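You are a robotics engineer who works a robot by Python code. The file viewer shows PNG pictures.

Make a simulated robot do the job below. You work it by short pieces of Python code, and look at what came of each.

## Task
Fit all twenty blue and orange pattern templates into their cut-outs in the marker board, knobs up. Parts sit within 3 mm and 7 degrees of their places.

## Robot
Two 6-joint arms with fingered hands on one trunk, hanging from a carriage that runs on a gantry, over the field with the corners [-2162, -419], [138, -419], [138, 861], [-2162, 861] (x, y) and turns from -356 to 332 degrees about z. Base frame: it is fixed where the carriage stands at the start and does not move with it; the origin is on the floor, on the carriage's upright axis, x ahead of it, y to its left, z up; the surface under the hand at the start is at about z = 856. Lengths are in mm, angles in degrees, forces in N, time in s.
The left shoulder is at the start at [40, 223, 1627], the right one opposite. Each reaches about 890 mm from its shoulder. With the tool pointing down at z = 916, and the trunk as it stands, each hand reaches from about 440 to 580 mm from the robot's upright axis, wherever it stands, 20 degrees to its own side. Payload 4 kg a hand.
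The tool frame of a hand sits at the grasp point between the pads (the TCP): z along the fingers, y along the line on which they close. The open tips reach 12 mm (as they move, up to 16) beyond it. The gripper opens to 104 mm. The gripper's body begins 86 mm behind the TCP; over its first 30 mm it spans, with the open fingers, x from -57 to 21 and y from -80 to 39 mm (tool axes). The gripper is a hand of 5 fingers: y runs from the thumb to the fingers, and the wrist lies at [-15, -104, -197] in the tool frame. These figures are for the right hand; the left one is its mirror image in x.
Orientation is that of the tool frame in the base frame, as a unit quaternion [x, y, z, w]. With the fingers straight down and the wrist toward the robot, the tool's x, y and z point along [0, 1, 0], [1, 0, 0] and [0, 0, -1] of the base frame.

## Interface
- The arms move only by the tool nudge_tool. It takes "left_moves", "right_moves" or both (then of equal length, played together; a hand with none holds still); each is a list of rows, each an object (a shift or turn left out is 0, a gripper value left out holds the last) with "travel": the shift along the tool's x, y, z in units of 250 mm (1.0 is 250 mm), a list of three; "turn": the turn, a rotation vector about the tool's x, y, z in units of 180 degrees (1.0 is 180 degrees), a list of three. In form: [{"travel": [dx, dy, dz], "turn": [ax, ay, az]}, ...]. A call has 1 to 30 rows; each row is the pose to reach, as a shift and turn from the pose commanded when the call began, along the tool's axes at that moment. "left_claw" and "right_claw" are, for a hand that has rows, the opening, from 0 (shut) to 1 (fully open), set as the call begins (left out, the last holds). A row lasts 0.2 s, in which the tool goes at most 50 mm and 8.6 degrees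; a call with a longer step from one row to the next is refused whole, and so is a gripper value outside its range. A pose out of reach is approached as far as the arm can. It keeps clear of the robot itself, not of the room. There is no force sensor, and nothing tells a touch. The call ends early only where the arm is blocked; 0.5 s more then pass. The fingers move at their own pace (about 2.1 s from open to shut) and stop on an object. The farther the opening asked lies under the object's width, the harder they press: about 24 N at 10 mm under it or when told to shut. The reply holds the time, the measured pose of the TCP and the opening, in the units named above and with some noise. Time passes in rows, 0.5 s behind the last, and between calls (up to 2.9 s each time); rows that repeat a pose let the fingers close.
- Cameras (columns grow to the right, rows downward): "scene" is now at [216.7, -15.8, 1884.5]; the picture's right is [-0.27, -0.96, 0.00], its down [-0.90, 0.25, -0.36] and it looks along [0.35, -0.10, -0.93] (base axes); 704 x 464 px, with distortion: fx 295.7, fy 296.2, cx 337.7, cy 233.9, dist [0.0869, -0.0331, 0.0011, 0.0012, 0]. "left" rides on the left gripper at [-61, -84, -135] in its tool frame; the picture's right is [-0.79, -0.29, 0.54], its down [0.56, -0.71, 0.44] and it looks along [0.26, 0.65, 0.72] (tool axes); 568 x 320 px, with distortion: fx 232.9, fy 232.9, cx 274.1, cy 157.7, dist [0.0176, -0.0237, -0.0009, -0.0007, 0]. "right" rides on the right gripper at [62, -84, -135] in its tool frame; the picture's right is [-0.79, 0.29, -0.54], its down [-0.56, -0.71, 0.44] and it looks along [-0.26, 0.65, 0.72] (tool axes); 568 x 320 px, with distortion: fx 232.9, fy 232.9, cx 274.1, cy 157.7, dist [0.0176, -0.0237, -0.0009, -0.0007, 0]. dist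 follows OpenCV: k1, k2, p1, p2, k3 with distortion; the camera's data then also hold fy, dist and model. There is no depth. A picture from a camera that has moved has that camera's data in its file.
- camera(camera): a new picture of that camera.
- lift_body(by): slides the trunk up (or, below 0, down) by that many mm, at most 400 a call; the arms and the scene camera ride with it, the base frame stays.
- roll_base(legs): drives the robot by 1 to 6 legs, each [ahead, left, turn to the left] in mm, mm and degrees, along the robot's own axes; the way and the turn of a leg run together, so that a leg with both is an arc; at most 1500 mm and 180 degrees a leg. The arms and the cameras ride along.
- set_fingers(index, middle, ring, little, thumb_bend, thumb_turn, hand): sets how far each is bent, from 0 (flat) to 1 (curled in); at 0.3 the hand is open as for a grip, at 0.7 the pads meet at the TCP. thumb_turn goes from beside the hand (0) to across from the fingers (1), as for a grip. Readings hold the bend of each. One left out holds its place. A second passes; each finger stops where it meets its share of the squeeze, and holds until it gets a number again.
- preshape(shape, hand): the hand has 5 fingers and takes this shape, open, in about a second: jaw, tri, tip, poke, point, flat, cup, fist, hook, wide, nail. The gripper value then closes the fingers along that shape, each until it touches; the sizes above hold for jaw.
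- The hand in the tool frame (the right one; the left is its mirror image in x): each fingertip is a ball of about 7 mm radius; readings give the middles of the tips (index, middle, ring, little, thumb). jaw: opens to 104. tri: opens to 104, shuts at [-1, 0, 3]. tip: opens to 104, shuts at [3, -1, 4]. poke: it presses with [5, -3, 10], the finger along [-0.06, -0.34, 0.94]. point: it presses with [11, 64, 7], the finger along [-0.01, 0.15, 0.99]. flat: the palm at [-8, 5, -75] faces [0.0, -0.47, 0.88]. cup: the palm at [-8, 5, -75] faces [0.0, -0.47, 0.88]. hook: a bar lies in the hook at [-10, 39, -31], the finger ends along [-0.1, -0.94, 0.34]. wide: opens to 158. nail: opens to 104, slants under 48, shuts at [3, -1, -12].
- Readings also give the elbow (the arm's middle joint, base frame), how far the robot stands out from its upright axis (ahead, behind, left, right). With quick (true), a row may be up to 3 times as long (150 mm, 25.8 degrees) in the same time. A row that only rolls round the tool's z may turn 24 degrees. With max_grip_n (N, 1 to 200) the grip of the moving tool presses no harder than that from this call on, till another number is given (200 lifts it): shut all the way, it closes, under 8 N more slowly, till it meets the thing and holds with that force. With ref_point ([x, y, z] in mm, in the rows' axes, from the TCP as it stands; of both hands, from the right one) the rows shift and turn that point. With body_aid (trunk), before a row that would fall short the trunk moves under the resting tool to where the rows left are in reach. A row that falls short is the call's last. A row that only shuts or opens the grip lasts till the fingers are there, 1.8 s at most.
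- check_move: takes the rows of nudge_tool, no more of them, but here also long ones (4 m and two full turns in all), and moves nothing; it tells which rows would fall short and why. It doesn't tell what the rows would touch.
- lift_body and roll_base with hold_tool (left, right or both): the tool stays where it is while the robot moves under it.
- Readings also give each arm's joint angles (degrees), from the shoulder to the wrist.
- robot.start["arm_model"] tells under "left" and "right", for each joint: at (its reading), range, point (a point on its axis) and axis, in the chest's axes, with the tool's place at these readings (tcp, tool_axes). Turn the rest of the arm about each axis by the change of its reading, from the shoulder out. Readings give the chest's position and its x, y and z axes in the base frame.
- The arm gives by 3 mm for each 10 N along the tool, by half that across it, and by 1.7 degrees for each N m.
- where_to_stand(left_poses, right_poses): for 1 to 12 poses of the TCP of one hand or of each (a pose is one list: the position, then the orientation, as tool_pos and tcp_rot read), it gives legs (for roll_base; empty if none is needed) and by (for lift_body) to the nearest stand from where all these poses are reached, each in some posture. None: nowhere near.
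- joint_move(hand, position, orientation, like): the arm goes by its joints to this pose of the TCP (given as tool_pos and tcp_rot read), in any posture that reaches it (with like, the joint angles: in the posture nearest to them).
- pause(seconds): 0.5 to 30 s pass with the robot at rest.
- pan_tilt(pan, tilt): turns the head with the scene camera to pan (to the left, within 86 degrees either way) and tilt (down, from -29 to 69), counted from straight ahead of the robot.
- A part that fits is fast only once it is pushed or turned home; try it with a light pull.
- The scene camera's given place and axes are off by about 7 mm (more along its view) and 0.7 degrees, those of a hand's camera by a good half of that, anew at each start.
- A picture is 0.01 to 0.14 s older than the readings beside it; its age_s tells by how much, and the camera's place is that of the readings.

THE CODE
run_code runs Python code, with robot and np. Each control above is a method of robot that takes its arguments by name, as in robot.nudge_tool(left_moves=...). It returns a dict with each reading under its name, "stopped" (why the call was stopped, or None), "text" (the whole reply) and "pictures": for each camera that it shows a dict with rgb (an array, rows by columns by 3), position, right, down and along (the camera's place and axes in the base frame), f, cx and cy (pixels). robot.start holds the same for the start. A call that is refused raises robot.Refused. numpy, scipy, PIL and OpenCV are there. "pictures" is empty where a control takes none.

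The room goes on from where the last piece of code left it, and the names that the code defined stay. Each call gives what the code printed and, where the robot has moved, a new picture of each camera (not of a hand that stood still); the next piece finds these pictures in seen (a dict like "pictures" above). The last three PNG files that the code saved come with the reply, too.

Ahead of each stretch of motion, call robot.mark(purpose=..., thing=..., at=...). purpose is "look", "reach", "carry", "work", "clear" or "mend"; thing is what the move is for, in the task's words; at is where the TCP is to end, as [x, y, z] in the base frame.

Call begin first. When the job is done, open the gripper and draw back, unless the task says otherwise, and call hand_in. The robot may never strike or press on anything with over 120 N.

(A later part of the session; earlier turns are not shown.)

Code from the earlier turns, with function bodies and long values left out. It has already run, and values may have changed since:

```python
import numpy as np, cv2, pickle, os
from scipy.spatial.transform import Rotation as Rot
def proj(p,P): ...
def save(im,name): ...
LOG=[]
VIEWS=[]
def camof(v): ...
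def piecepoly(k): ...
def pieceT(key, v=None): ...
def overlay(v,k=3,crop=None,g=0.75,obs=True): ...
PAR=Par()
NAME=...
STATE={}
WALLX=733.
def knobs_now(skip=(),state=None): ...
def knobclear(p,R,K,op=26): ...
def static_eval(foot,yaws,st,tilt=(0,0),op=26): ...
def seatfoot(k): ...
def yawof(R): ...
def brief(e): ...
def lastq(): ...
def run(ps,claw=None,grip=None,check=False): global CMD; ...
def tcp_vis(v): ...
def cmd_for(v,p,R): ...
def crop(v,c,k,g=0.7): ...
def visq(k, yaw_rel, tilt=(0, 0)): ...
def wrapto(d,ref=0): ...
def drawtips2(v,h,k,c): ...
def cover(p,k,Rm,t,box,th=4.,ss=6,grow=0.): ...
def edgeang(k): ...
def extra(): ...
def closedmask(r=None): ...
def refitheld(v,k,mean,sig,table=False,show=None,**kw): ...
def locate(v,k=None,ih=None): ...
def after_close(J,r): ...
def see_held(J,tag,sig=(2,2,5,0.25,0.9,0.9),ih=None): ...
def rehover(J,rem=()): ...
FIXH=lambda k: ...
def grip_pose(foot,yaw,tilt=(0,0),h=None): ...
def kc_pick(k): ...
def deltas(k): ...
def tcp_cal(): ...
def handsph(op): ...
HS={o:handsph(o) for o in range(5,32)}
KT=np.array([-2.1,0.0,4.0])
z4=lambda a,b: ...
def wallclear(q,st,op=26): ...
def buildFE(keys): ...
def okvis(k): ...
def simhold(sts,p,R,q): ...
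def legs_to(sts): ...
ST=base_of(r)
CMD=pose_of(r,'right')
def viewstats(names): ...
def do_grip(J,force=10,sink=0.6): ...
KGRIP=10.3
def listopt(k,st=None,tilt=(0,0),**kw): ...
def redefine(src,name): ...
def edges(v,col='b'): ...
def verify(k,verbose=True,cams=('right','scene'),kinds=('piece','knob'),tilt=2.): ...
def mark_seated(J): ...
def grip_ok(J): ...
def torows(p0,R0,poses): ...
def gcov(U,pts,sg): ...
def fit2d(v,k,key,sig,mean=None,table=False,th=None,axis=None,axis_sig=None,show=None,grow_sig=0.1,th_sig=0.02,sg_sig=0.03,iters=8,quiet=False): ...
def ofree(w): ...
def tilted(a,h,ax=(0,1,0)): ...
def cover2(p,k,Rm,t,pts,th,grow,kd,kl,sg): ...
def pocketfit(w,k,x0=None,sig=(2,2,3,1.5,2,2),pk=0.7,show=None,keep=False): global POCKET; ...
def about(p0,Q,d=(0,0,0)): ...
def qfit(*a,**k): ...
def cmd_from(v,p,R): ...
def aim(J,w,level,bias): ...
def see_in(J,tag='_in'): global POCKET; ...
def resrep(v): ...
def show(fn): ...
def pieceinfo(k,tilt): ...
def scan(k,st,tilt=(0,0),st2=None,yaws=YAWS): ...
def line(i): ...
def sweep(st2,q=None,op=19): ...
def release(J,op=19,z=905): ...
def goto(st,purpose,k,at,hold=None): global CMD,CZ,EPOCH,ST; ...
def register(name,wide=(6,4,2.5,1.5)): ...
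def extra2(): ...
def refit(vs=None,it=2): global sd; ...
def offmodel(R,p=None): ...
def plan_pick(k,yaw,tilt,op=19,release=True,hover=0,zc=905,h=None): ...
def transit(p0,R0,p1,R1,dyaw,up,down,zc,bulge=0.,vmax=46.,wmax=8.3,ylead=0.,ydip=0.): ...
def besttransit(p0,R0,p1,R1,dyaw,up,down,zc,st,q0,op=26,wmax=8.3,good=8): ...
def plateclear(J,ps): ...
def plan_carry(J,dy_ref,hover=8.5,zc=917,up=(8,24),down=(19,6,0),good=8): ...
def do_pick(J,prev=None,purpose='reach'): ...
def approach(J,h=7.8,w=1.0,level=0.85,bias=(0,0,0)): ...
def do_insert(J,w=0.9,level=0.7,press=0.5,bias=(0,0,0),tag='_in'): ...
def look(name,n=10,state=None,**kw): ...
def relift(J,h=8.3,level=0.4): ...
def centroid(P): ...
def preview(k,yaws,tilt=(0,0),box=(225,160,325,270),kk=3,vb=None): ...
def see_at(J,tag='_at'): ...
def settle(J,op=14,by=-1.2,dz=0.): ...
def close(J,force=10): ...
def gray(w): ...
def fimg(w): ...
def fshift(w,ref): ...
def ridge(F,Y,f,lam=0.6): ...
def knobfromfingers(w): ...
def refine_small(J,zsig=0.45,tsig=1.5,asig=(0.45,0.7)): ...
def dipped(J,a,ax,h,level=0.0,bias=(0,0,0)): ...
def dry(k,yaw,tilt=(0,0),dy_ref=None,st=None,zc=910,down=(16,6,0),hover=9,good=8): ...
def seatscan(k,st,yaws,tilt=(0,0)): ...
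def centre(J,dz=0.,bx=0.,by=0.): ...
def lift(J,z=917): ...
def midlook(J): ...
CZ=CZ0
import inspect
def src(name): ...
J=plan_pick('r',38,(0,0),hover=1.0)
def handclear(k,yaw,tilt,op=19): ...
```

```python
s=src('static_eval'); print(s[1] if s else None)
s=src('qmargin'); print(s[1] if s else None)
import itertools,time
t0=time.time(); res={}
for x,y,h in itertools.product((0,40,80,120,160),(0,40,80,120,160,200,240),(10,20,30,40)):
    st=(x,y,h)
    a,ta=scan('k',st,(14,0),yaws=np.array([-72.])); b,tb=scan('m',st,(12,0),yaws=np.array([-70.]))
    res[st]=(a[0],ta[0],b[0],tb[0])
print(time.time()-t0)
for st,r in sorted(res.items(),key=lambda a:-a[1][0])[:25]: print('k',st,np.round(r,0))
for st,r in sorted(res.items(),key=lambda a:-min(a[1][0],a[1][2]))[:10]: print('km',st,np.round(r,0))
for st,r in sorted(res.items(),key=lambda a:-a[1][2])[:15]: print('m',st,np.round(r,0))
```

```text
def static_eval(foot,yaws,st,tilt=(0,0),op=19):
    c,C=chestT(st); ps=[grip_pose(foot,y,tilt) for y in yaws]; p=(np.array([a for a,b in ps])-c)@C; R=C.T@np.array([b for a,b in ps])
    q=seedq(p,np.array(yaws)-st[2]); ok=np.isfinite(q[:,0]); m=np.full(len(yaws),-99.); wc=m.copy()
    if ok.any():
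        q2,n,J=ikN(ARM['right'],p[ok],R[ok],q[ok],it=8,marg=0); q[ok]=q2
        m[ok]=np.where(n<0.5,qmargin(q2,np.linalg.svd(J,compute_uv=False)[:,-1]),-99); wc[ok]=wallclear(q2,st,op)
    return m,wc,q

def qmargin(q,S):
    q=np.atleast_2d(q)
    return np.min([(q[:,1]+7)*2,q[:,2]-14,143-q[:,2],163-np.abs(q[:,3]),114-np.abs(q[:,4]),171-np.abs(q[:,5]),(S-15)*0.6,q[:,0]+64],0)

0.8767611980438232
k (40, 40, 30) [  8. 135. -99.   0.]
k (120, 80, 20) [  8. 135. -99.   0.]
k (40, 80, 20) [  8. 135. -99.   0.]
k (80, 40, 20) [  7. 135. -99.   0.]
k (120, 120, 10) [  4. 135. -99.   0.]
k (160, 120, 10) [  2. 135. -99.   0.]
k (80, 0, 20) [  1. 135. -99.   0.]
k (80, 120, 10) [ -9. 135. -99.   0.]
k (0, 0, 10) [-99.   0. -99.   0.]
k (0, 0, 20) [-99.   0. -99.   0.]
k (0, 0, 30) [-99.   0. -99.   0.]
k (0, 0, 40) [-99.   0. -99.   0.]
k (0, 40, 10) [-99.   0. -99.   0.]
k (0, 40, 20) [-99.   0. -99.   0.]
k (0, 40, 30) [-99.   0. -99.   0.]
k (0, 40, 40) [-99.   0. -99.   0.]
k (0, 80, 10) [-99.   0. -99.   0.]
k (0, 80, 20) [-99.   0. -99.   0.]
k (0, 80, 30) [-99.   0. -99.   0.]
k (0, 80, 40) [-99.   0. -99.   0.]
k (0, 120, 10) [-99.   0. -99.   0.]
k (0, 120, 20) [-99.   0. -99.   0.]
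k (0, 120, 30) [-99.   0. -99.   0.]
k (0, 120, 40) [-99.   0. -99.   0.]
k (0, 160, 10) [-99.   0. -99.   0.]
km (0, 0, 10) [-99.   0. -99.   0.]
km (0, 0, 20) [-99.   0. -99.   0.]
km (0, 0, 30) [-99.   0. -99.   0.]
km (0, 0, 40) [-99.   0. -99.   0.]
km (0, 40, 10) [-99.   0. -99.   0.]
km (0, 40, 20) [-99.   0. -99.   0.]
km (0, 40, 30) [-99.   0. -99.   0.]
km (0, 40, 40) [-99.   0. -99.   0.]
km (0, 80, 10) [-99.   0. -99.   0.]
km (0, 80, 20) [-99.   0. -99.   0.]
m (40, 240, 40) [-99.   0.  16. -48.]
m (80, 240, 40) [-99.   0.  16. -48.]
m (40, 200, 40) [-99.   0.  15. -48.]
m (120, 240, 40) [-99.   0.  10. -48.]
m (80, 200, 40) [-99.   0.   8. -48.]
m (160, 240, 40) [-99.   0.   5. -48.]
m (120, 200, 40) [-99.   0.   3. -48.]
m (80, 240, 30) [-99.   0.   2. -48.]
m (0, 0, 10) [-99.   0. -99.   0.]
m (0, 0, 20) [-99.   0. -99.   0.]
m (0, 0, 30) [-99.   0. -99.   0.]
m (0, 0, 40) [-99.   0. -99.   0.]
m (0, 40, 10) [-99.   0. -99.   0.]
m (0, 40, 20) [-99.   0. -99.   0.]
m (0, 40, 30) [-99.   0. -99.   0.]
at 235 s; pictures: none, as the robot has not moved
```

```python
f1=pieceT(STATE['k'])[1]
for st in [(40,80,20),(50,70,20),(60,70,20),(60,80,20),(80,80,20),(50,60,24),(60,60,24),(40,40,30),(120,80,20),(100,100,20),(120,110,20)]:
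    m1,w1,q1=static_eval(f1,[-72.],st,(14,0)); m2,w2,q2=static_eval(seatfoot('k'),[63.],st,(14,0))
    print(st,'pick m %.0f w %.0f'%(m1[0],w1[0]),q1[0].round(0),'| seat m %.0f w %.0f'%(m2[0],w2[0]),q2[0].round(0))
for y in (-68,-70,-72,-74,-76):
    print(y,[round(handclear('k',y,(t,0))[0],1) for t in (10,12,14,16,18)],[round(handclear('k',y,(t,0),op=15)[0],1) for t in (10,12,14,16,18)], [visq('k',y-225.2,(t,0)) for t in (12,16)])
H=HS[19]; p,R=grip_pose(f1,-72,(14,0)); X=p+H[:,:3]@R.T; c=WALLX-X[:,0]-H[:,3]
for i in np.argsort(c)[:10]: print(i,H[i].round(0),c[i].round(1))
```

```text
(40, 80, 20) pick m 17 w 10 [ 28.   2.  31. -45. -56. 121.] | seat m 8 w 140 [  5.  46.  42.  95. -74. -91.]
(50, 70, 20) pick m 15 w 10 [ 26.   0.  35. -45. -58. 121.] | seat m 14 w 134 [ -1.  47.  51.  97. -71. -87.]
(60, 70, 20) pick m 14 w 10 [ 24.   0.  39. -45. -59. 119.] | seat m 17 w 127 [ -5.  48.  54.  99. -69. -86.]
(60, 80, 20) pick m 16 w 10 [ 23.   1.  40. -44. -59. 119.] | seat m -99 w -99 [nan nan nan nan nan nan]
(80, 80, 20) pick m 14 w 10 [ 18.   0.  47. -44. -61. 117.] | seat m -99 w -99 [nan nan nan nan nan nan]
(50, 60, 24) pick m 19 w 10 [ 22.   3.  41. -42. -61. 120.] | seat m -99 w -99 [nan nan nan nan nan nan]
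(60, 60, 24) pick m 19 w 10 [ 20.   2.  44. -42. -62. 120.] | seat m -99 w -99 [nan nan nan nan nan nan]
(40, 40, 30) pick m 26 w 10 [ 20.   6.  44. -37. -64. 122.] | seat m 15 w 130 [-16.  47.  32. -60.  67.  69.]
(120, 80, 20) pick m 11 w 10 [ 11.  -1.  58. -44. -64. 115.] | seat m 20 w 134 [-16.  46.  39. -67.  69.  68.]
(100, 100, 20) pick m 17 w 10 [ 13.   1.  55. -42. -62. 115.] | seat m -99 w -99 [nan nan nan nan nan nan]
(120, 110, 20) pick m 17 w 10 [  9.   2.  60. -41. -64. 114.] | seat m 13 w 157 [-11.  47.  28. -68.  74.  62.]
-68 [np.float64(5.0), np.float64(6.1), np.float64(7.3), np.float64(8.4), np.float64(9.6)] [np.float64(5.3), np.float64(6.5), np.float64(7.7), np.float64(8.8), np.float64(10.0)] [(0.81, 6), (0.84, 5)]
-70 [np.float64(2.9), np.float64(7.4), np.float64(8.6), np.float64(9.8), np.float64(10.9)] [np.float64(2.9), np.float64(7.8), np.float64(8.9), np.float64(10.1), np.float64(11.3)] [(0.82, 6), (0.84, 5)]
-72 [np.float64(-0.3), np.float64(4.6), np.float64(9.6), np.float64(11.1), np.float64(12.3)] [np.float64(-0.3), np.float64(4.6), np.float64(9.6), np.float64(11.4), np.float64(12.6)] [(0.79, 7), (0.84, 5)]
-74 [np.float64(-3.5), np.float64(1.5), np.float64(6.5), np.float64(11.6), np.float64(13.3)] [np.float64(-3.5), np.float64(1.5), np.float64(6.5), np.float64(11.6), np.float64(13.9)] [(0.79, 7), (0.84, 5)]
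-76 [np.float64(-6.7), np.float64(-1.7), np.float64(3.4), np.float64(8.5), np.float64(13.7)] [np.float64(-6.7), np.float64(-1.7), np.float64(3.4), np.float64(8.5), np.float64(13.7)] [(0.79, 7), (0.82, 6)]
41 [  62.  -84. -135.   24.] 9.6
6 [  9.  41. -30.  10.] 9.9
5 [  9.  37. -24.   9.] 10.4
4 [  9.  32. -17.   8.] 10.9
3 [  9.  28. -11.   8.] 11.4
2 [ 9. 25. -6.  8.] 11.8
1 [ 9. 21. -1.  7.] 12.2
0 [ 8. 17.  4.  7.] 12.7
7 [ 10.  37. -44.  10.] 13.1
8 [ 10.  34. -58.  11.] 16.4
at 235 s; pictures: none, as the robot has not moved
```

```python
for st in [(40,80,20),(50,70,20),(60,70,20),(40,40,30),(30,50,28),(50,60,24),(120,80,20),(120,110,20),(80,60,25),(60,40,28),(80,80,25)]:
    print(st,end=' ')
    try:
        e=dry('k',-73,(15,0),135,st,zc=912,good=9.5)
        print('    qmin',e['Q'].min(0).round(0),'qmax',e['Q'].max(0).round(0),'end',e['Q'][-1].round(0))
    except Exception as ex: print(ex)
```

```text
(40, 80, 20) k -73 -> 62 {'score': 10.5, 'm': 10.5, 'w': 10.6, 'dq': 17.3, 'n': 23, 'b': (0, 0)} knobs 11.2
    qmin [-17.   1.  35. -44. -74. -87.] qmax [ 27.  53.  87. 103. -33. 121.] end [  3.  47.  46.  96. -74. -87.]
(50, 70, 20) k -73 -> 62 {'score': 10.6, 'm': 14.3, 'w': 10.6, 'dq': 17.2, 'n': 23, 'b': (0, 0)} knobs 11.2
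    qmin [-19.   0.  38. -45. -70. -84.] qmax [ 25.  53.  89. 104. -33. 120.] end [ -3.  48.  53.  99. -70. -84.]
(60, 70, 20) k -73 -> 62 {'score': 10.6, 'm': 13.5, 'w': 10.6, 'dq': 17.6, 'n': 23, 'b': (0, 0)} knobs 11.2
    qmin [-22.  -0.  42. -45. -69. -83.] qmax [ 22.  54.  91. 106. -31. 119.] end [ -6.  49.  56. 101. -69. -83.]
(40, 40, 30) k -73 -> 62 {'score': 10.6, 'm': 10.6, 'w': 10.6, 'dq': 14.9, 'n': 29, 'b': (25, 16)} knobs 11.2
    qmin [-29.   6.  47. -37. -70. -86.] qmax [ 19.  61.  87. 125. -25. 122.] end [-22.  56.  60. 119. -58. -86.]
(30, 50, 28) k -73 -> 62 {'score': 10.6, 'm': 11.0, 'w': 10.6, 'dq': 17.5, 'n': 26, 'b': (0, 8)} knobs 11.2
    qmin [-28.   6.  42. -39. -68. -85.] qmax [ 22.  59.  89. 119. -25. 122.] end [-14.  53.  55. 112. -63. -85.]
(50, 60, 24) k -73 -> 62 {'score': 10.6, 'm': 12.0, 'w': 10.6, 'dq': 20.5, 'n': 23, 'b': (0, 0)} knobs 11.2
    qmin [-27.   3.  44. -42. -67. -84.] qmax [ 21.  58.  91. 114. -26. 120.] end [-12.  52.  57. 107. -65. -84.]
(120, 80, 20) k -73 -> 62 {'score': 10.6, 'm': 10.7, 'w': 10.6, 'dq': 16.8, 'n': 26, 'b': (0, 8)} knobs 11.2
    qmin [-33.  -2.  60. -44. -69. -85.] qmax [ 10.  60.  98. 118. -25. 116.] end [-22.  54.  67. 112. -60. -85.]
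(120, 110, 20) k -73 -> 62 {'score': 10.6, 'm': 11.4, 'w': 10.6, 'dq': 14.6, 'n': 29, 'b': (0, 16)} knobs 11.2
    qmin [-31.   2.  58. -41. -68. -91.] qmax [  8.  60.  95. 120. -25. 114.] end [-18.  54.  58. 113. -65. -91.]
(80, 60, 25) k -73 -> 62 {'score': 10.6, 'm': 11.4, 'w': 10.6, 'dq': 13.7, 'n': 29, 'b': (0, 16)} knobs 11.2
    qmin [-31.   2.  54. -41. -70. -85.] qmax [ 14.  61.  94. 122. -26. 119.] end [-23.  55.  64. 115. -59. -85.]
(60, 40, 28) k -73 -> 62 {'score': 10.3, 'm': 10.3, 'w': 10.6, 'dq': 14.2, 'n': 29, 'b': (0, 16)} knobs 11.2
    qmin [-32.   4.  51. -39. -71. -84.] qmax [ 17.  62.  93. 124. -24. 121.] end [-24.  56.  65. 118. -56. -84.]
(80, 80, 25) k -73 -> 62 {'score': 10.1, 'm': 10.1, 'w': 10.6, 'dq': 15.2, 'n': 29, 'b': (0, 16)} knobs 11.2
    qmin [-31.   4.  56. -39. -70. -89.] qmax [ 13.  61.  93. 123. -24. 118.] end [-20.  55.  58. 116. -62. -89.]
at 235 s; pictures: none, as the robot has not moved
```

```python
st=(52,70,20)
print(sweep(st))
release(J)
sw=sweep(st); print(sw); assert min(a for a,b in sw)>30
goto(st,'reach','k',grip_pose(pieceT(STATE['k'])[1],-73,(15,0))[0])
v=register('reg_k')
save(overlay(v,2),'a.png')
```

```text
[(129, [380, -390, 876]), (130, [389, -391, 876]), (132, [399, -393, 876]), (135, [408, -394, 876]), (138, [418, -396, 876]), (141, [427, -397, 876]), (138, [437, -399, 876])]
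[(94, [379, -390, 907]), (95, [388, -391, 907]), (97, [397, -393, 907]), (99, [407, -395, 907]), (102, [416, -396, 907]), (105, [426, -398, 907]), (109, [435, -399, 907])]
stopped None stand [51.6 70.1 20. ] cz 1489.8 hand [ 433.8 -399.1  907.4] yaw 137.0 t 237.8
reg_k t 237.8 tcp [ 432.94 -398.93  906.2 ] yaw 136.91 err [-0.86  0.17 -1.2 ] [ 0.07 -0.02 -0.12] read-cam [ 0.9 -0.2  1.2] open 20.0 cz 1489.8
420 mad 0.27 corr [ 0.0034  0.0009  0.0014  0.1931 -0.4605  0.8278] sd [0.0007 0.0005 0.0003 0.0914 0.1425 0.0602] vis-cmd [-1.97  1.06 -1.28] [ 0.16  0.18 -0.1 ]
at 238 s; pictures: scene, right, left, a.png
```

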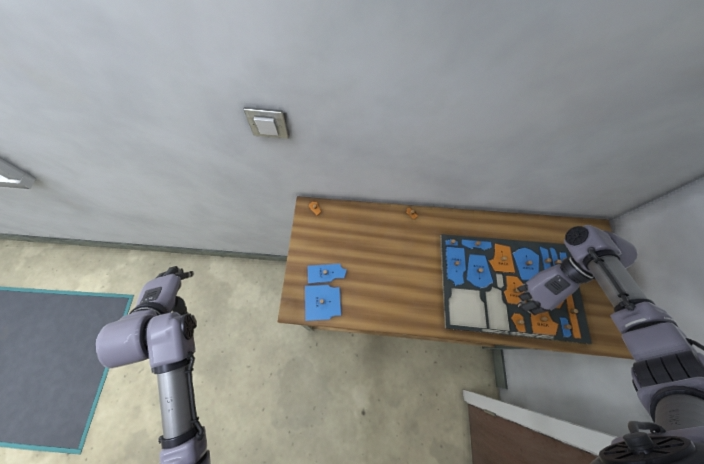

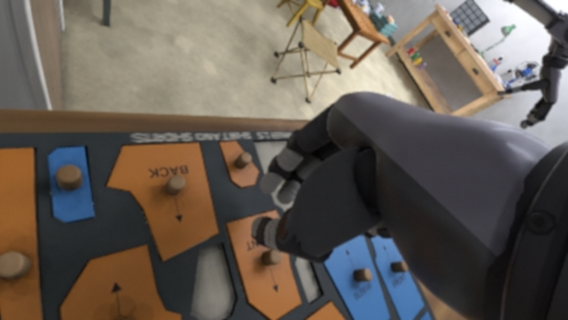

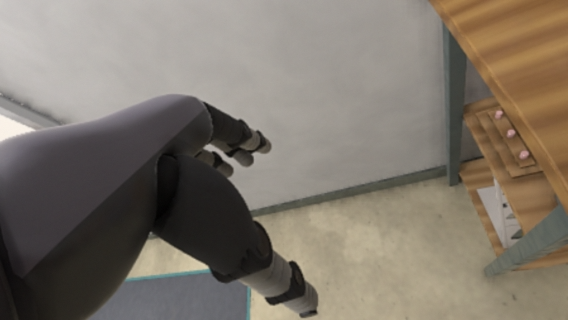

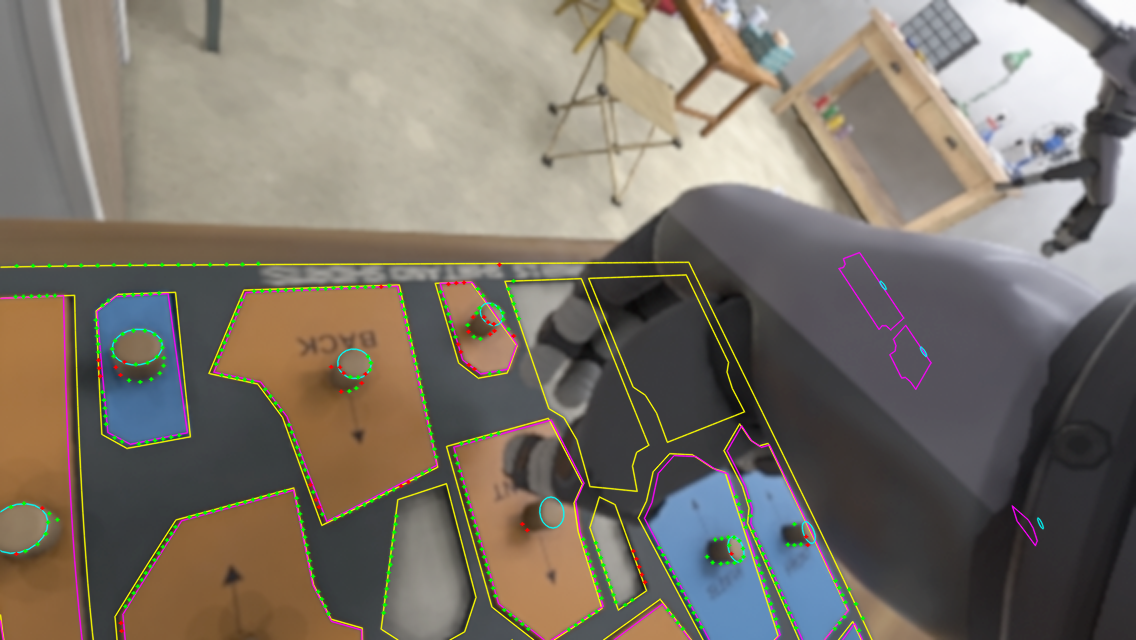

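```python
def plan_near(k,yaw,tilt,shift,op=19,zc=905,h=None,up=(),down=(8,0),good=14,release=False):
    foot=pieceT(STATE[k])[1]; pg,Rg=grip_pose(foot,yaw,tilt,h); pc=pg-offmodel(Rg,pg)+shift
    dy=(yaw-ST[2])-wrapto(yawof(CMD[1])-ST[2],-30)
    ps,e=besttransit(*CMD,pc,Rg,dy,list(up),list(down),zc,ST,lastq(),op=19,good=good)
    K=knobs_now(()); Kc=K[np.linalg.norm(K[:,:2]-CMD[0][:2],axis=1)>8]
    print(k,NAME[k],'dyaw',round(dy),brief(e),'knobs %.1f'%min(knobclear(p,R,Kc,19) for p,R in ps),'off',offmodel(Rg,pg).round(1))
    if release: ps=[CMD]+ps
    return dict(k=k,yaw=yaw,tilt=tilt,op=op,ps=ps,e=e,pg=pg,release=release,h=h)
print(yawof(CMD[1]),wrapto(yawof(CMD[1])-ST[2],-30))
J=plan_near('k',-73,(15,0),np.array([-12,0,21.]))
print([ (p.round(0).tolist(),round(yawof(R))) for p,R in J['ps']]); print(wallclear(J['e']['Q'],ST,19).round(0))
print(robot.check_move(right_moves=torows(*CMD,J['ps'][:30]))['text'][:400])
```

```text
137.03050995603934 117.0371228900388
k orange fly dyaw -210 {'score': 13.1, 'm': 13.1, 'w': 22.5, 'dq': 13.4, 'n': 29, 'b': (0, 0)} knobs 15.0 off [-0.1 -0.7 -1.1]
[([436.0, -396.0, 907.0], 135), ([443.0, -388.0, 907.0], 130), ([452.0, -377.0, 907.0], 122), ([462.0, -365.0, 906.0], 113), ([472.0, -353.0, 906.0], 105), ([482.0, -341.0, 906.0], 97), ([492.0, -330.0, 906.0], 89), ([502.0, -318.0, 905.0], 81), ([511.0, -306.0, 905.0], 73), ([521.0, -294.0, 905.0], 65), ([531.0, -282.0, 905.0], 56), ([541.0, -271.0, 905.0], 48), ([551.0, -259.0, 905.0], 40), ([561.0, -247.0, 905.0], 32), ([570.0, -235.0, 905.0], 24), ([580.0, -223.0, 905.0], 16), ([590.0, -212.0, 905.0], 8), ([600.0, -200.0, 905.0], -1), ([610.0, -188.0, 905.0], -9), ([619.0, -176.0, 905.0], -17), ([629.0, -164.0, 905.0], -25), ([639.0, -153.0, 905.0], -33), ([649.0, -141.0, 905.0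], -41), ([659.0, -129.0, 905.0], -49), ([669.0, -117.0, 905.0], -58), ([678.0, -106.0, 905.0], -66), ([685.0, -97.0, 904.0], -71), ([687.0, -95.0, 899.0], -73), ([687.0, -95.0, 891.0], -73)]
[107. 108. 109. 108. 106. 103.  99.  95.  92.  89.  88.  89.  93. 101. 104.  98.  89.  81.  73.  64.  56.  48.  42.  36.  31.  27.  24.  22.  22.]
every row is in reach
right fingertips at the last pose, as now bent (base frame): [[700.0, -108.0, 888.0], [685.0, -114.0, 884.0], [648.0, -100.0, 936.0], [631.0, -102.0, 939.0], [684.0, -77.0, 887.0]]
at 238 s; pictures: scene
```

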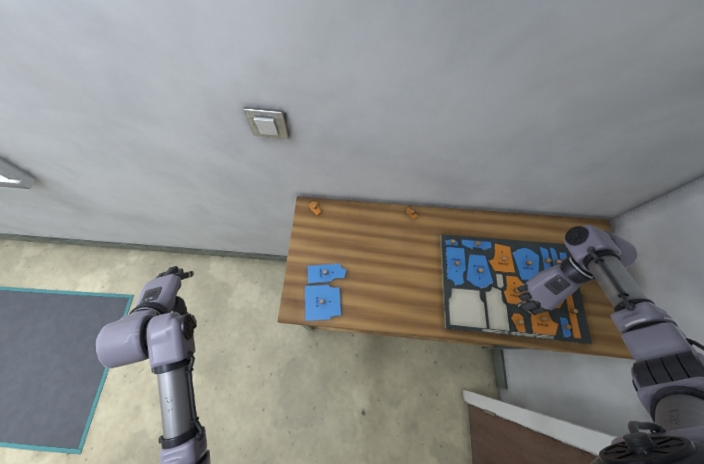

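```python
v=do_pick(J)
im=np.ascontiguousarray(overlay(v,2)); 
zt=PAR['zt'][0]-5 if 'zt' in PAR.v else 849.3
L=np.array([[WALLX,y,849.3] for y in np.arange(-600,-40,10.)]); u=proj(camof(v),L)
for a in u: cv2.circle(im,(int((a[0]+.5)*2),int((a[1]+.5)*2)),1,(255,0,0),-1)
save(im,'a.png')
```

```text
k_at t 244.0 tcp [686.79 -94.1  889.47] yaw -73.22 err [-0.46  0.69 -1.65] [-0.05 -0.18 -0.22] read-cam [ 0.6 -0.7  0.6] open 20.0 cz 1489.8
fit2d k [ 698.07  -95.95 -134.27  854.35   -0.     -0.  ] grow,kd,kl,th,sg [0.35 0.26 1.   4.7  1.54] sd [0.23 0.26 0.96 0.3  0.1  0.1 ] px 618 rms 2.56 
(22, 0.28) map moved [ 0.01  0.04 -0.03] fit-map [-0.12 -0.18  0.54  0.04] hand off by (tool) [ -5.49  -2.9  -23.98] vis-cmd [-0.1  -1.29 -0.37]
at 244 s; pictures: scene, right, b.png, a.png
```

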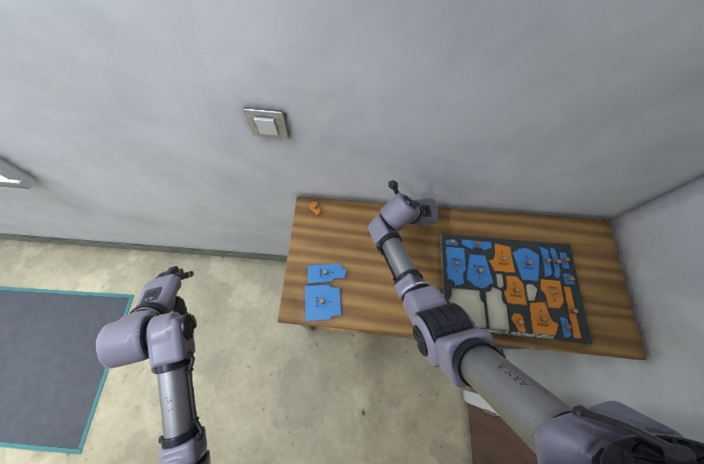

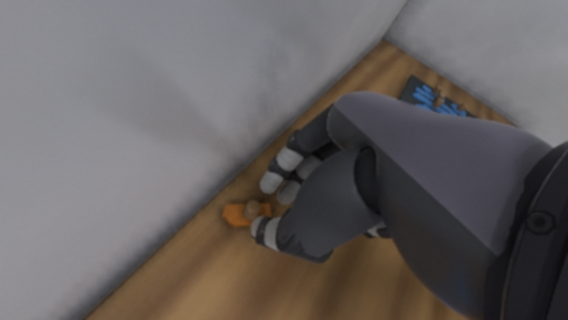

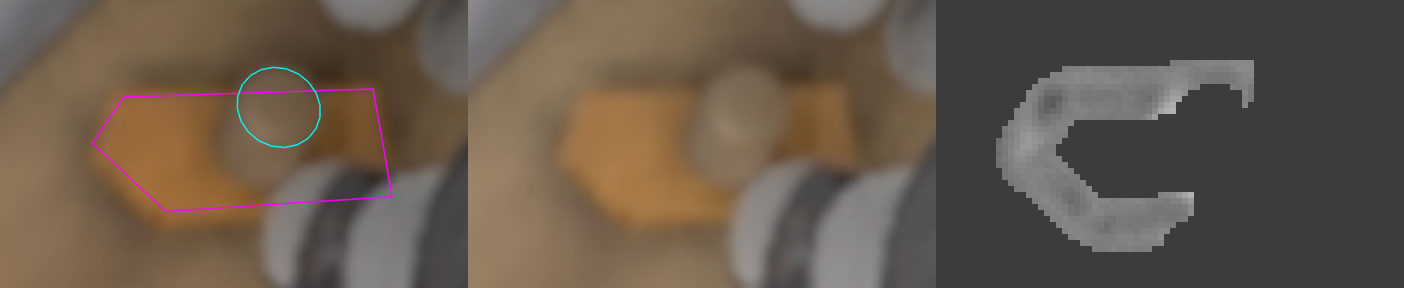

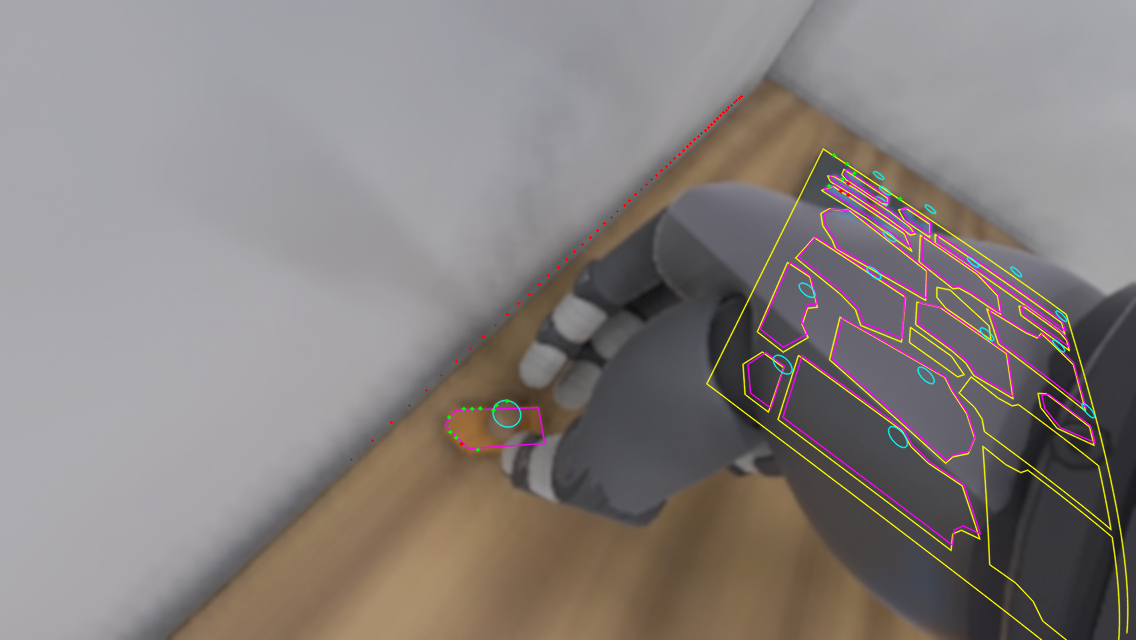

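```python
pc,Rc=cmd_for(J['v'],J['pg'],J['Rg']); d=pc-CMD[0]; print(d.round(2),np.degrees(Rot.from_matrix(Rc@CMD[1].T).as_rotvec()).round(2))
ps=[(CMD[0]+d*[0.7,0.7,0.12],Rc),(CMD[0]+d*[1,1,0.35],Rc),(CMD[0]+d*[1,1,0.75],Rc),(pc+[0,0,0.8],Rc)]
kk=np.array([J['foot']]); print([round(float(knobclear(p+(tcp_vis(J['v'])[0]-CMD[0]),R,kk,19)),1) for p,R in ps])
run(ps); v=see_at(J,'_at2')
```

```text
[ 11.92   0.48 -21.71] [0.17 0.18 0.22]
[12.2, 8.5, 5.3, 4.8]
k_at2 t 245.4 tcp [699.89 -96.58 870.44] yaw -73.01 err [ 0.72 -2.27  0.22] [ 0.06  0.23 -0.22] read-cam [0.6 0.4 0.7] open 20.4 cz 1489.9
fit2d k [ 698.18  -95.9  -134.18  854.3     0.     -0.  ] grow,kd,kl,th,sg [0.27 0.25 0.89 4.7  1.55] sd [0.31 0.34 1.21 0.3  0.1  0.1 ] px 373 rms 2.09 
(18, 0.5) map moved [-0.    0.04  0.02] fit-map [-0.02 -0.16  0.62  0.01] hand off by (tool) [ 0.77  2.38 -1.58] vis-cmd [ 1.   -3.43  0.5 ]
at 245 s; pictures: scene, right, b.png
```

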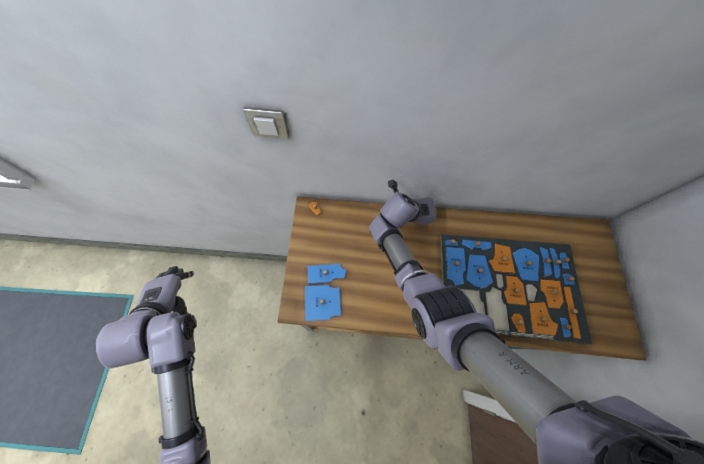

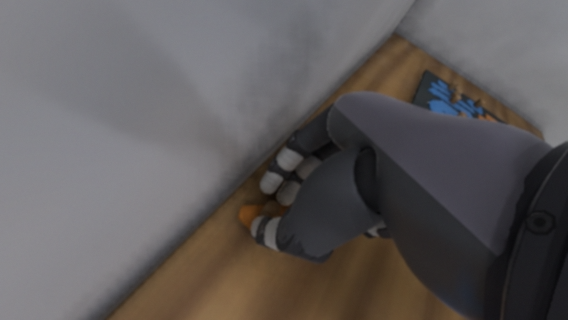

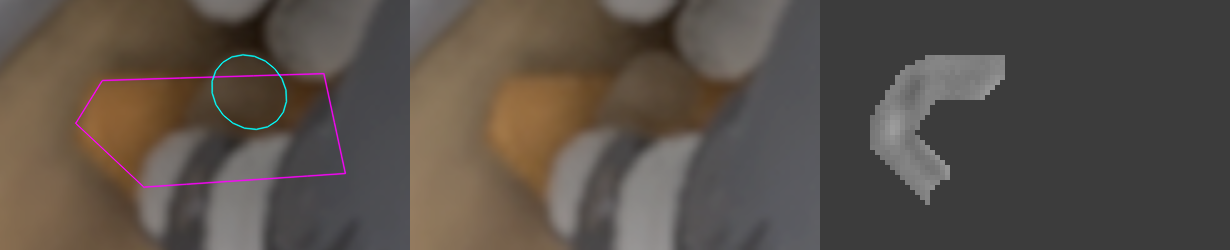

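```python
centre(J,dz=0.0,bx=0.3,by=0.4); v=close(J); grip_ok(J)
```

```text
centre [-0.64  1.89 -1.63]
tips [[5.1, 6.7, 4.6], [-9.7, 5.1, 2.3], [-0.5, -16.8, 3.1]] open 6.5
k_grip t 247.3 tcp [700.46 -94.07 870.59] yaw -73.07 err [ 1.93 -1.64  2.  ] [-0.17  0.08 -0.29] read-cam [-0.3 -0.2 -1.5] open 6.5 cz 1489.8
located (12, 0.34)
fit2d k [ 699.39  -95.07 -134.47  854.3    -0.02    0.01] grow,kd,kl,th,sg [0.28 0.25 0.95 4.7  1.55] sd [0.69 0.71 3.14 0.2  0.7  0.7 ] px 379 rms 3.55 
   foot [-5.37  0.47 15.84] axis@tips [-2.25  0.46] tilt(x,y) [14.75 -0.06] spin 150.57
   shift on closing [1.19 0.67] spin 0.3 vis-cmd [ 1.84 -1.87  2.4 ]
at 247 s; pictures: scene, right, b.png
```

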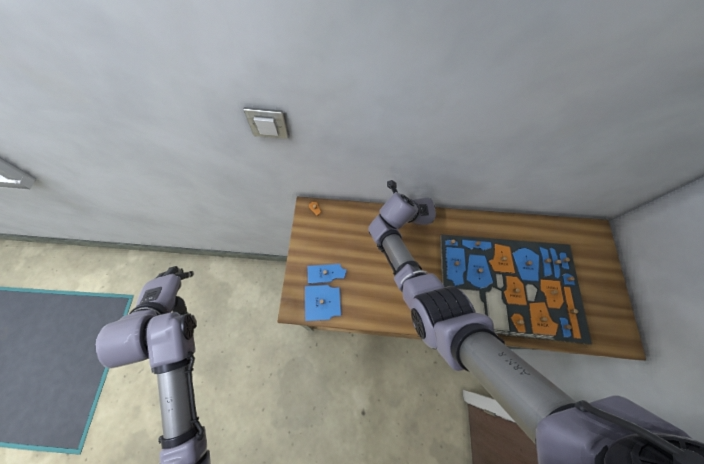

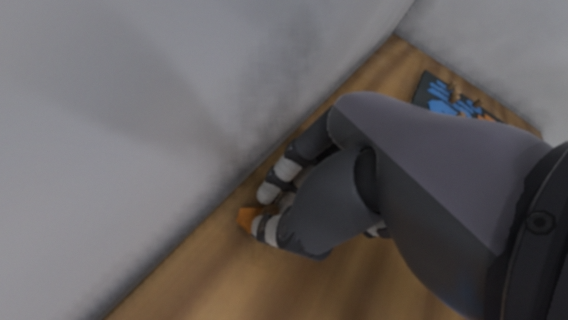

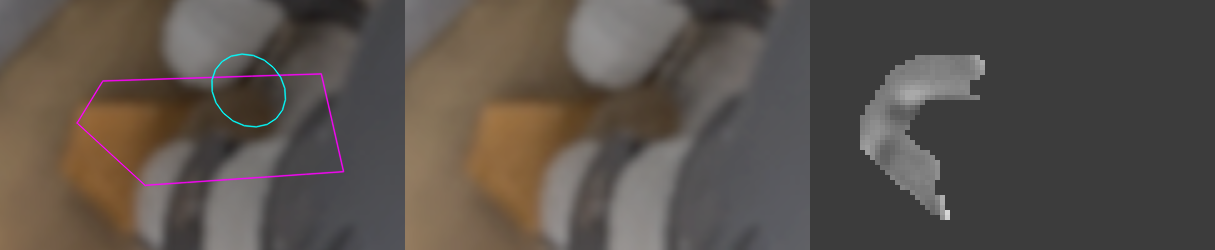

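```python
va=[w for w in VIEWS if w['name']=='k_at2'][0]; vg=J['vg']; vr=[w for w in VIEWS if w['name']=='r_grip'][0]
box=(225,160,325,260)
save(np.hstack([crop(va,box,6,0.55),crop(vg,box,6,0.55),crop(vr,box,6,0.7)]),'a.png')
print(LOG[-1]['text'])
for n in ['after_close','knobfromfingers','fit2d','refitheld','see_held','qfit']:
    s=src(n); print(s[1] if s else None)
```

```text
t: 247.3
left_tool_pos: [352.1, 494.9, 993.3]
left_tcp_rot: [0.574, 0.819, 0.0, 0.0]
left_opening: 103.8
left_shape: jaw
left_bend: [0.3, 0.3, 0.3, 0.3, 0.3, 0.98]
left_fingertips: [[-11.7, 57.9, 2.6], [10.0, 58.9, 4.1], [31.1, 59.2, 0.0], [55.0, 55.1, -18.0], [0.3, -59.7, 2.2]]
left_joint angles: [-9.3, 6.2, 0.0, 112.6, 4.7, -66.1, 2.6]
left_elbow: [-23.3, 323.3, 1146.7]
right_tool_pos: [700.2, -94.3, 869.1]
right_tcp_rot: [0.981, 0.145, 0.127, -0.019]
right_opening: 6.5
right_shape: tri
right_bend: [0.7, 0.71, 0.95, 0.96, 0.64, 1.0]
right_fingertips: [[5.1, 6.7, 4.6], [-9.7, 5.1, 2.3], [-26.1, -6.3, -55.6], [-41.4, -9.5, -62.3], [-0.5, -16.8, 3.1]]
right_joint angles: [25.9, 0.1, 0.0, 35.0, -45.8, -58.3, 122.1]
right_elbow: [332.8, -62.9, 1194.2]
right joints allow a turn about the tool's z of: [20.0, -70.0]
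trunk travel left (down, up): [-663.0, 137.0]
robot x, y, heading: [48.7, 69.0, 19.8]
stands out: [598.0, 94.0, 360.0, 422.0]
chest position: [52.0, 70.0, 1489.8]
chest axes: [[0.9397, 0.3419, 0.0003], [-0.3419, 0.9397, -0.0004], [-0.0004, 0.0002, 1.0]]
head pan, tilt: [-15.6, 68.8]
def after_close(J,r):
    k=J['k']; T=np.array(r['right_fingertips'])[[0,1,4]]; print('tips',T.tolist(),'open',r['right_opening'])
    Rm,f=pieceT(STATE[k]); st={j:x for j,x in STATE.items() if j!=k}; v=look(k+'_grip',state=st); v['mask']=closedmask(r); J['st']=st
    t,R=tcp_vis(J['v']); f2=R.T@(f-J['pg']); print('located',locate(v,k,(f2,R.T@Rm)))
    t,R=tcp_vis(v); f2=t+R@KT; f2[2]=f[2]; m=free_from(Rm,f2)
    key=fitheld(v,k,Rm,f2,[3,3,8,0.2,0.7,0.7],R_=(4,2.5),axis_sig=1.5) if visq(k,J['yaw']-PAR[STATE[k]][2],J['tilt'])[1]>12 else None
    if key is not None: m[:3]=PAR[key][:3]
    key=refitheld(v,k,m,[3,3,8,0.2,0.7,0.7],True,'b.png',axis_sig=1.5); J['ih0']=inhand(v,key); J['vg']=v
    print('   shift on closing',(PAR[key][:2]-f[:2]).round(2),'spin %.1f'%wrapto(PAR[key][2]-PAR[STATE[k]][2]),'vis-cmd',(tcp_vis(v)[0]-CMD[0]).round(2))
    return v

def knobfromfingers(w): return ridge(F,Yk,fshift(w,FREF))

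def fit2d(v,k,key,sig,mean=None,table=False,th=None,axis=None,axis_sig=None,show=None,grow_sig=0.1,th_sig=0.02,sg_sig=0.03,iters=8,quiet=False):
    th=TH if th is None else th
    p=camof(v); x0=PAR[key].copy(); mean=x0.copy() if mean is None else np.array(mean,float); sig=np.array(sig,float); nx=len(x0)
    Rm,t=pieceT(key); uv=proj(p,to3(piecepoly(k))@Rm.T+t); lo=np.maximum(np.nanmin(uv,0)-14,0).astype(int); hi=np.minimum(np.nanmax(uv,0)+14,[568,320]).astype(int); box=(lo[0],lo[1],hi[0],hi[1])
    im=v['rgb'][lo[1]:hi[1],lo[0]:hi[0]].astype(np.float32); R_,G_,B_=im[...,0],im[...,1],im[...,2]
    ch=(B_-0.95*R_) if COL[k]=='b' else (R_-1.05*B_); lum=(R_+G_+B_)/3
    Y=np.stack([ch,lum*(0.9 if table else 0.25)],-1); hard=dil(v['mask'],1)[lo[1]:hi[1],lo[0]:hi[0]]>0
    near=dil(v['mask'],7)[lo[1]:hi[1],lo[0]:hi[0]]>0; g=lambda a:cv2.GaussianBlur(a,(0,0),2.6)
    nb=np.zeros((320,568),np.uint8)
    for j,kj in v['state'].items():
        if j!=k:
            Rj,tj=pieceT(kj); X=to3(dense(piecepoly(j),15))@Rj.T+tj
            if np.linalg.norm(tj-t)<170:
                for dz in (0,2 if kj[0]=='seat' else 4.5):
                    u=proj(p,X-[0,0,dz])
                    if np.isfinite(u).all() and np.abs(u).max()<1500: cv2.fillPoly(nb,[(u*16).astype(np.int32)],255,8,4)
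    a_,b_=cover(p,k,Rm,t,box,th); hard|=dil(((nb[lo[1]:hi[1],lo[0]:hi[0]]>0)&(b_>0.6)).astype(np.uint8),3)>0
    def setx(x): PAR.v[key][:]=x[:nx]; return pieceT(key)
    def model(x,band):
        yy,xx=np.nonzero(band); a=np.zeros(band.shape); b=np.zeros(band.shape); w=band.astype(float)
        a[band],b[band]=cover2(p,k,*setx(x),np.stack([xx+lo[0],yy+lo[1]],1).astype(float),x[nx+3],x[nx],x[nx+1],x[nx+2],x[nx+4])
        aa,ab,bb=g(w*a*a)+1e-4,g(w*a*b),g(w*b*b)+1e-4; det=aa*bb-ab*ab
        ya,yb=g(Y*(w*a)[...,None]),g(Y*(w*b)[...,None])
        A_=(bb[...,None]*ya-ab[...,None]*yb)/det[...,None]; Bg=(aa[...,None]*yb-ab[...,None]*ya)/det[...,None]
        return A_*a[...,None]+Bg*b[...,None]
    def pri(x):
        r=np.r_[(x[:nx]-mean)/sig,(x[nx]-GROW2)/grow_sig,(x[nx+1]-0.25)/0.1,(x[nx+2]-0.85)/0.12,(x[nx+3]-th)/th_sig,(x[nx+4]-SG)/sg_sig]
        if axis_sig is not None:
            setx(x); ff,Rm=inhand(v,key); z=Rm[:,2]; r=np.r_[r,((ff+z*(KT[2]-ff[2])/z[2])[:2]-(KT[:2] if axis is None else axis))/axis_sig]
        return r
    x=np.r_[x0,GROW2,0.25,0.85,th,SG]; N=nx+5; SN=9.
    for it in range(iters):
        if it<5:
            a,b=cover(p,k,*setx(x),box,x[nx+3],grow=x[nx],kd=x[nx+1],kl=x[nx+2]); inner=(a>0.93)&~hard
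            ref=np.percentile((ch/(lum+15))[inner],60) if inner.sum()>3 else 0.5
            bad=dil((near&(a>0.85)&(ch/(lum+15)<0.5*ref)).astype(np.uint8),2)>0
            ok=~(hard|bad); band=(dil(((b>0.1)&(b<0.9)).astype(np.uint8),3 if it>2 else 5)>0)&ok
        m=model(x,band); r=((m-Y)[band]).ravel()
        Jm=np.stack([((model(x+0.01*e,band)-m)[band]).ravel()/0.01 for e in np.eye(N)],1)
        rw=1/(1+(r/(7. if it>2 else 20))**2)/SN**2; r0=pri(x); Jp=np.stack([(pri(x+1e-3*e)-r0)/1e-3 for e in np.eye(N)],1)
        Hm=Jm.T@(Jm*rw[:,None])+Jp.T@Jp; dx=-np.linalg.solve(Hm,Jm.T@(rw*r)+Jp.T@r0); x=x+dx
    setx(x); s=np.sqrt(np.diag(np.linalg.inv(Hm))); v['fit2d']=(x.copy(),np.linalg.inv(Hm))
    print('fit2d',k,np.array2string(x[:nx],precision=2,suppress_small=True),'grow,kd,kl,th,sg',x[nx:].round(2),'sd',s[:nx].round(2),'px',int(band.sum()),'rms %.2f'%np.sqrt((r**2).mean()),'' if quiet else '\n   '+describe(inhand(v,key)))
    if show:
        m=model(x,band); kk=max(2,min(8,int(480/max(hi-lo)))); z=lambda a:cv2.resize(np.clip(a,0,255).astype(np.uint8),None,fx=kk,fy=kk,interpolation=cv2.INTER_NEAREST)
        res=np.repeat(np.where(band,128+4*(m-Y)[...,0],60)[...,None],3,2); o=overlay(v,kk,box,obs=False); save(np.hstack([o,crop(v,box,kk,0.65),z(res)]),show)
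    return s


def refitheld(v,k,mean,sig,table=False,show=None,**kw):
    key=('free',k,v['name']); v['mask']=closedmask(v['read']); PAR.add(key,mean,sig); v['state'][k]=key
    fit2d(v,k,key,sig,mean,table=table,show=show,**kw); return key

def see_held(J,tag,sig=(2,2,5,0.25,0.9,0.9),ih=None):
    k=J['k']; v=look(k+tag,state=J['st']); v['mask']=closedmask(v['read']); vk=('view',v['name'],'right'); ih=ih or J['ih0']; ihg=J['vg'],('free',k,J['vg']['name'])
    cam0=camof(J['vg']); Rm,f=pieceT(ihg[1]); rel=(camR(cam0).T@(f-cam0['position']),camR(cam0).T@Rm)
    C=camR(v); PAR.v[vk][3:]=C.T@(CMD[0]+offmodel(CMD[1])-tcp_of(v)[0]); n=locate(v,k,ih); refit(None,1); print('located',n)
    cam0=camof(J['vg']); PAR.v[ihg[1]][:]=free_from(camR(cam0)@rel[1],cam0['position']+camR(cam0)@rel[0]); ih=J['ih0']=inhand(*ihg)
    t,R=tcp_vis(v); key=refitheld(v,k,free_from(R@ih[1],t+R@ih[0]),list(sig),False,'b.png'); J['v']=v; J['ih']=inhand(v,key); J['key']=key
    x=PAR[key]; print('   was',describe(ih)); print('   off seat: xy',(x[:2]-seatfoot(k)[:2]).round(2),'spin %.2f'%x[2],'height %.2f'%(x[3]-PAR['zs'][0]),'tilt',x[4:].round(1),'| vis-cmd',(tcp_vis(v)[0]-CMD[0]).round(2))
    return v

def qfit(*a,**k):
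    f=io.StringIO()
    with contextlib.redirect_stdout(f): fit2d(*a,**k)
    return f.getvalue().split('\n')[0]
at 247 s; pictures: a.png
```

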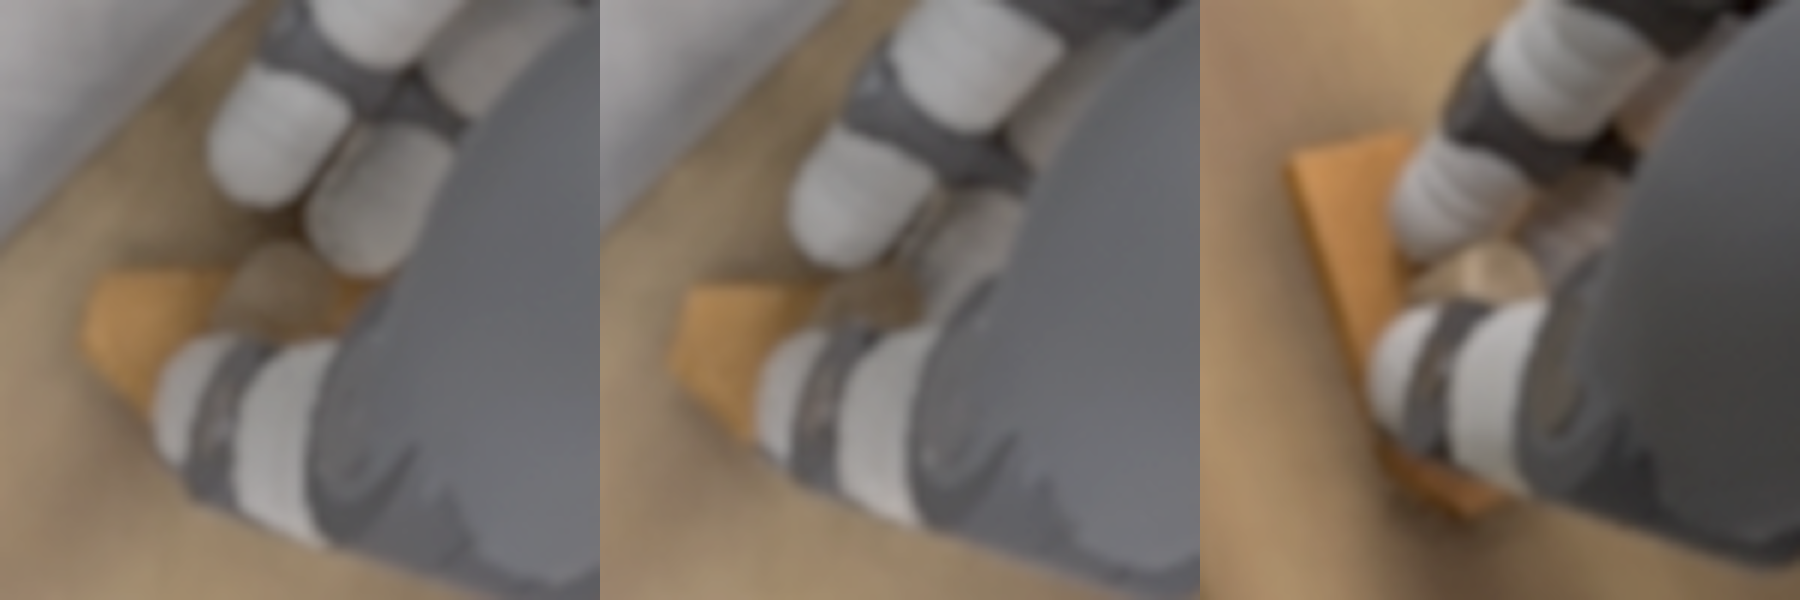

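```python
key=('free','k',vg['name']); m0=np.array([698.2,-95.9,-134.3,854.3,0,0]); outs=[]
for dx,dy,ds in [(0,3,0),(0,3,10),(1,3,15),(0,2,20),(-1,4,5),(1,4,-8)]:
    PAR.v[key][:]=m0+[dx,dy,ds,0,0,0]
    print(qfit(vg,'k',key,[4,4,20,0.2,0.7,0.7],m0+[0,2,0,0,0,0],table=True,iters=12)); outs.append(PAR[key].copy())
PAR.v[key][:]=outs[1]
fit2d(vg,'k',key,[4,4,20,0.2,0.7,0.7],m0+[0,2,0,0,0,0],table=True,iters=12,show='a.png')
x1=PAR[key].copy()
fit2d(vg,'k',key,[4,4,20,2,10,10],m0+[0,2,0,0,0,0],table=True,iters=12,show='c.png')
t,R=tcp_vis(vg); T=np.array(LOG[-1]['right_fingertips'])[[0,1,4]]; print('tips world',(t+T@R.T).round(1))
H=HS[12]; print(H[H[:,2]>-5].round(1))
print([(w['name'],w['read']['right_fingertips'][4],w['read']['right_opening'],(tcp_vis(w)[0]-w['cmd'][0]).round(1)) for w in VIEWS if w['name'].startswith(('i_','k_')) and 'cmd' in w])
```

```text
fit2d k [ 698.74  -90.65 -131.17  854.3     0.12   -0.34] grow,kd,kl,th,sg [0.3  0.25 0.97 4.7  1.54] sd [0.4  0.37 1.93 0.2  0.7  0.68] px 457 rms 2.87 
fit2d k [ 698.74  -90.65 -131.18  854.3     0.12   -0.34] grow,kd,kl,th,sg [0.3  0.25 0.97 4.7  1.54] sd [0.4  0.37 1.93 0.2  0.7  0.68] px 456 rms 2.87 
fit2d k [ 698.74  -90.65 -131.16  854.3     0.12   -0.34] grow,kd,kl,th,sg [0.3  0.25 0.97 4.7  1.54] sd [0.4  0.37 1.92 0.2  0.7  0.68] px 458 rms 2.86 
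fit2d k [ 698.6   -90.48 -132.34  854.3     0.05   -0.12] grow,kd,kl,th,sg [0.3  0.25 0.98 4.7  1.54] sd [0.4  0.39 2.02 0.2  0.7  0.7 ] px 451 rms 2.87 
fit2d k [ 698.57  -90.46 -132.38  854.3     0.05   -0.12] grow,kd,kl,th,sg [0.3  0.25 0.97 4.7  1.54] sd [0.4  0.39 2.02 0.2  0.7  0.7 ] px 455 rms 2.87 
fit2d k [ 696.26  -88.36 -146.41  854.3    -0.01    0.03] grow,kd,kl,th,sg [0.29 0.26 0.98 4.7  1.55] sd [0.38 0.56 2.5  0.2  0.7  0.7 ] px 451 rms 3.83 
fit2d k [ 698.74  -90.65 -131.18  854.3     0.12   -0.34] grow,kd,kl,th,sg [0.3  0.25 0.97 4.7  1.54] sd [0.4  0.37 1.93 0.2  0.7  0.68] px 456 rms 2.87 
   foot [-4.72 -3.95 16.01] axis@tips [-1.64 -3.96] tilt(x,y) [14.38 -0.03] spin 147.28
fit2d k [ 699.29  -90.01 -128.87  854.01   11.     -3.65] grow,kd,kl,th,sg [0.28 0.24 0.94 4.7  1.54] sd [0.44 0.92 1.84 1.84 4.96 2.51] px 470 rms 2.66 
   foot [-4.11 -4.39 16.48] axis@tips [-2.36 -2.31] tilt(x,y) [7.88 9.39] spin 146.84
tips world [[ 708.2  -98.9  867.8]
 [ 693.4 -101.7  866.3]
 [ 695.8  -78.1  867.9]]
[[  8.5  13.9   4.    7. ]
 [  8.6  17.7  -1.    7.3]
 [-10.   13.9   4.    7. ]
 [-10.2  18.4  -1.    7.3]
 [  1.7 -14.    2.5   7.5]
 [  1.8 -16.3  -1.6   7.8]
 [ -2.5 -18.5  11.5   2.2]
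 [  0.5 -18.5  11.5   2.2]
 [  3.5 -18.5  11.5   2.2]]
[('i_grip', [0.6, -8.4, 2.9], 3.8, array([-0.7, -0.8,  0.1])), ('i_hov', [0.6, -8.4, 2.9], 3.7, array([-0.7,  0.3,  0.2])), ('i_in', [0.6, -8.4, 2.9], 3.7, array([-0.5,  0.2,  0.6])), ('k_at', [-0.2, -18.4, 3.2], 20.0, array([-0.1, -1.2, -0.4])), ('k_at2', [-0.2, -18.4, 3.2], 20.4, array([ 1. , -3.4,  0.5])), ('k_grip', [-0.5, -16.8, 3.1], 6.5, array([ 1.8, -1.9,  2.4]))]
at 247 s; pictures: a.png, c.png
```

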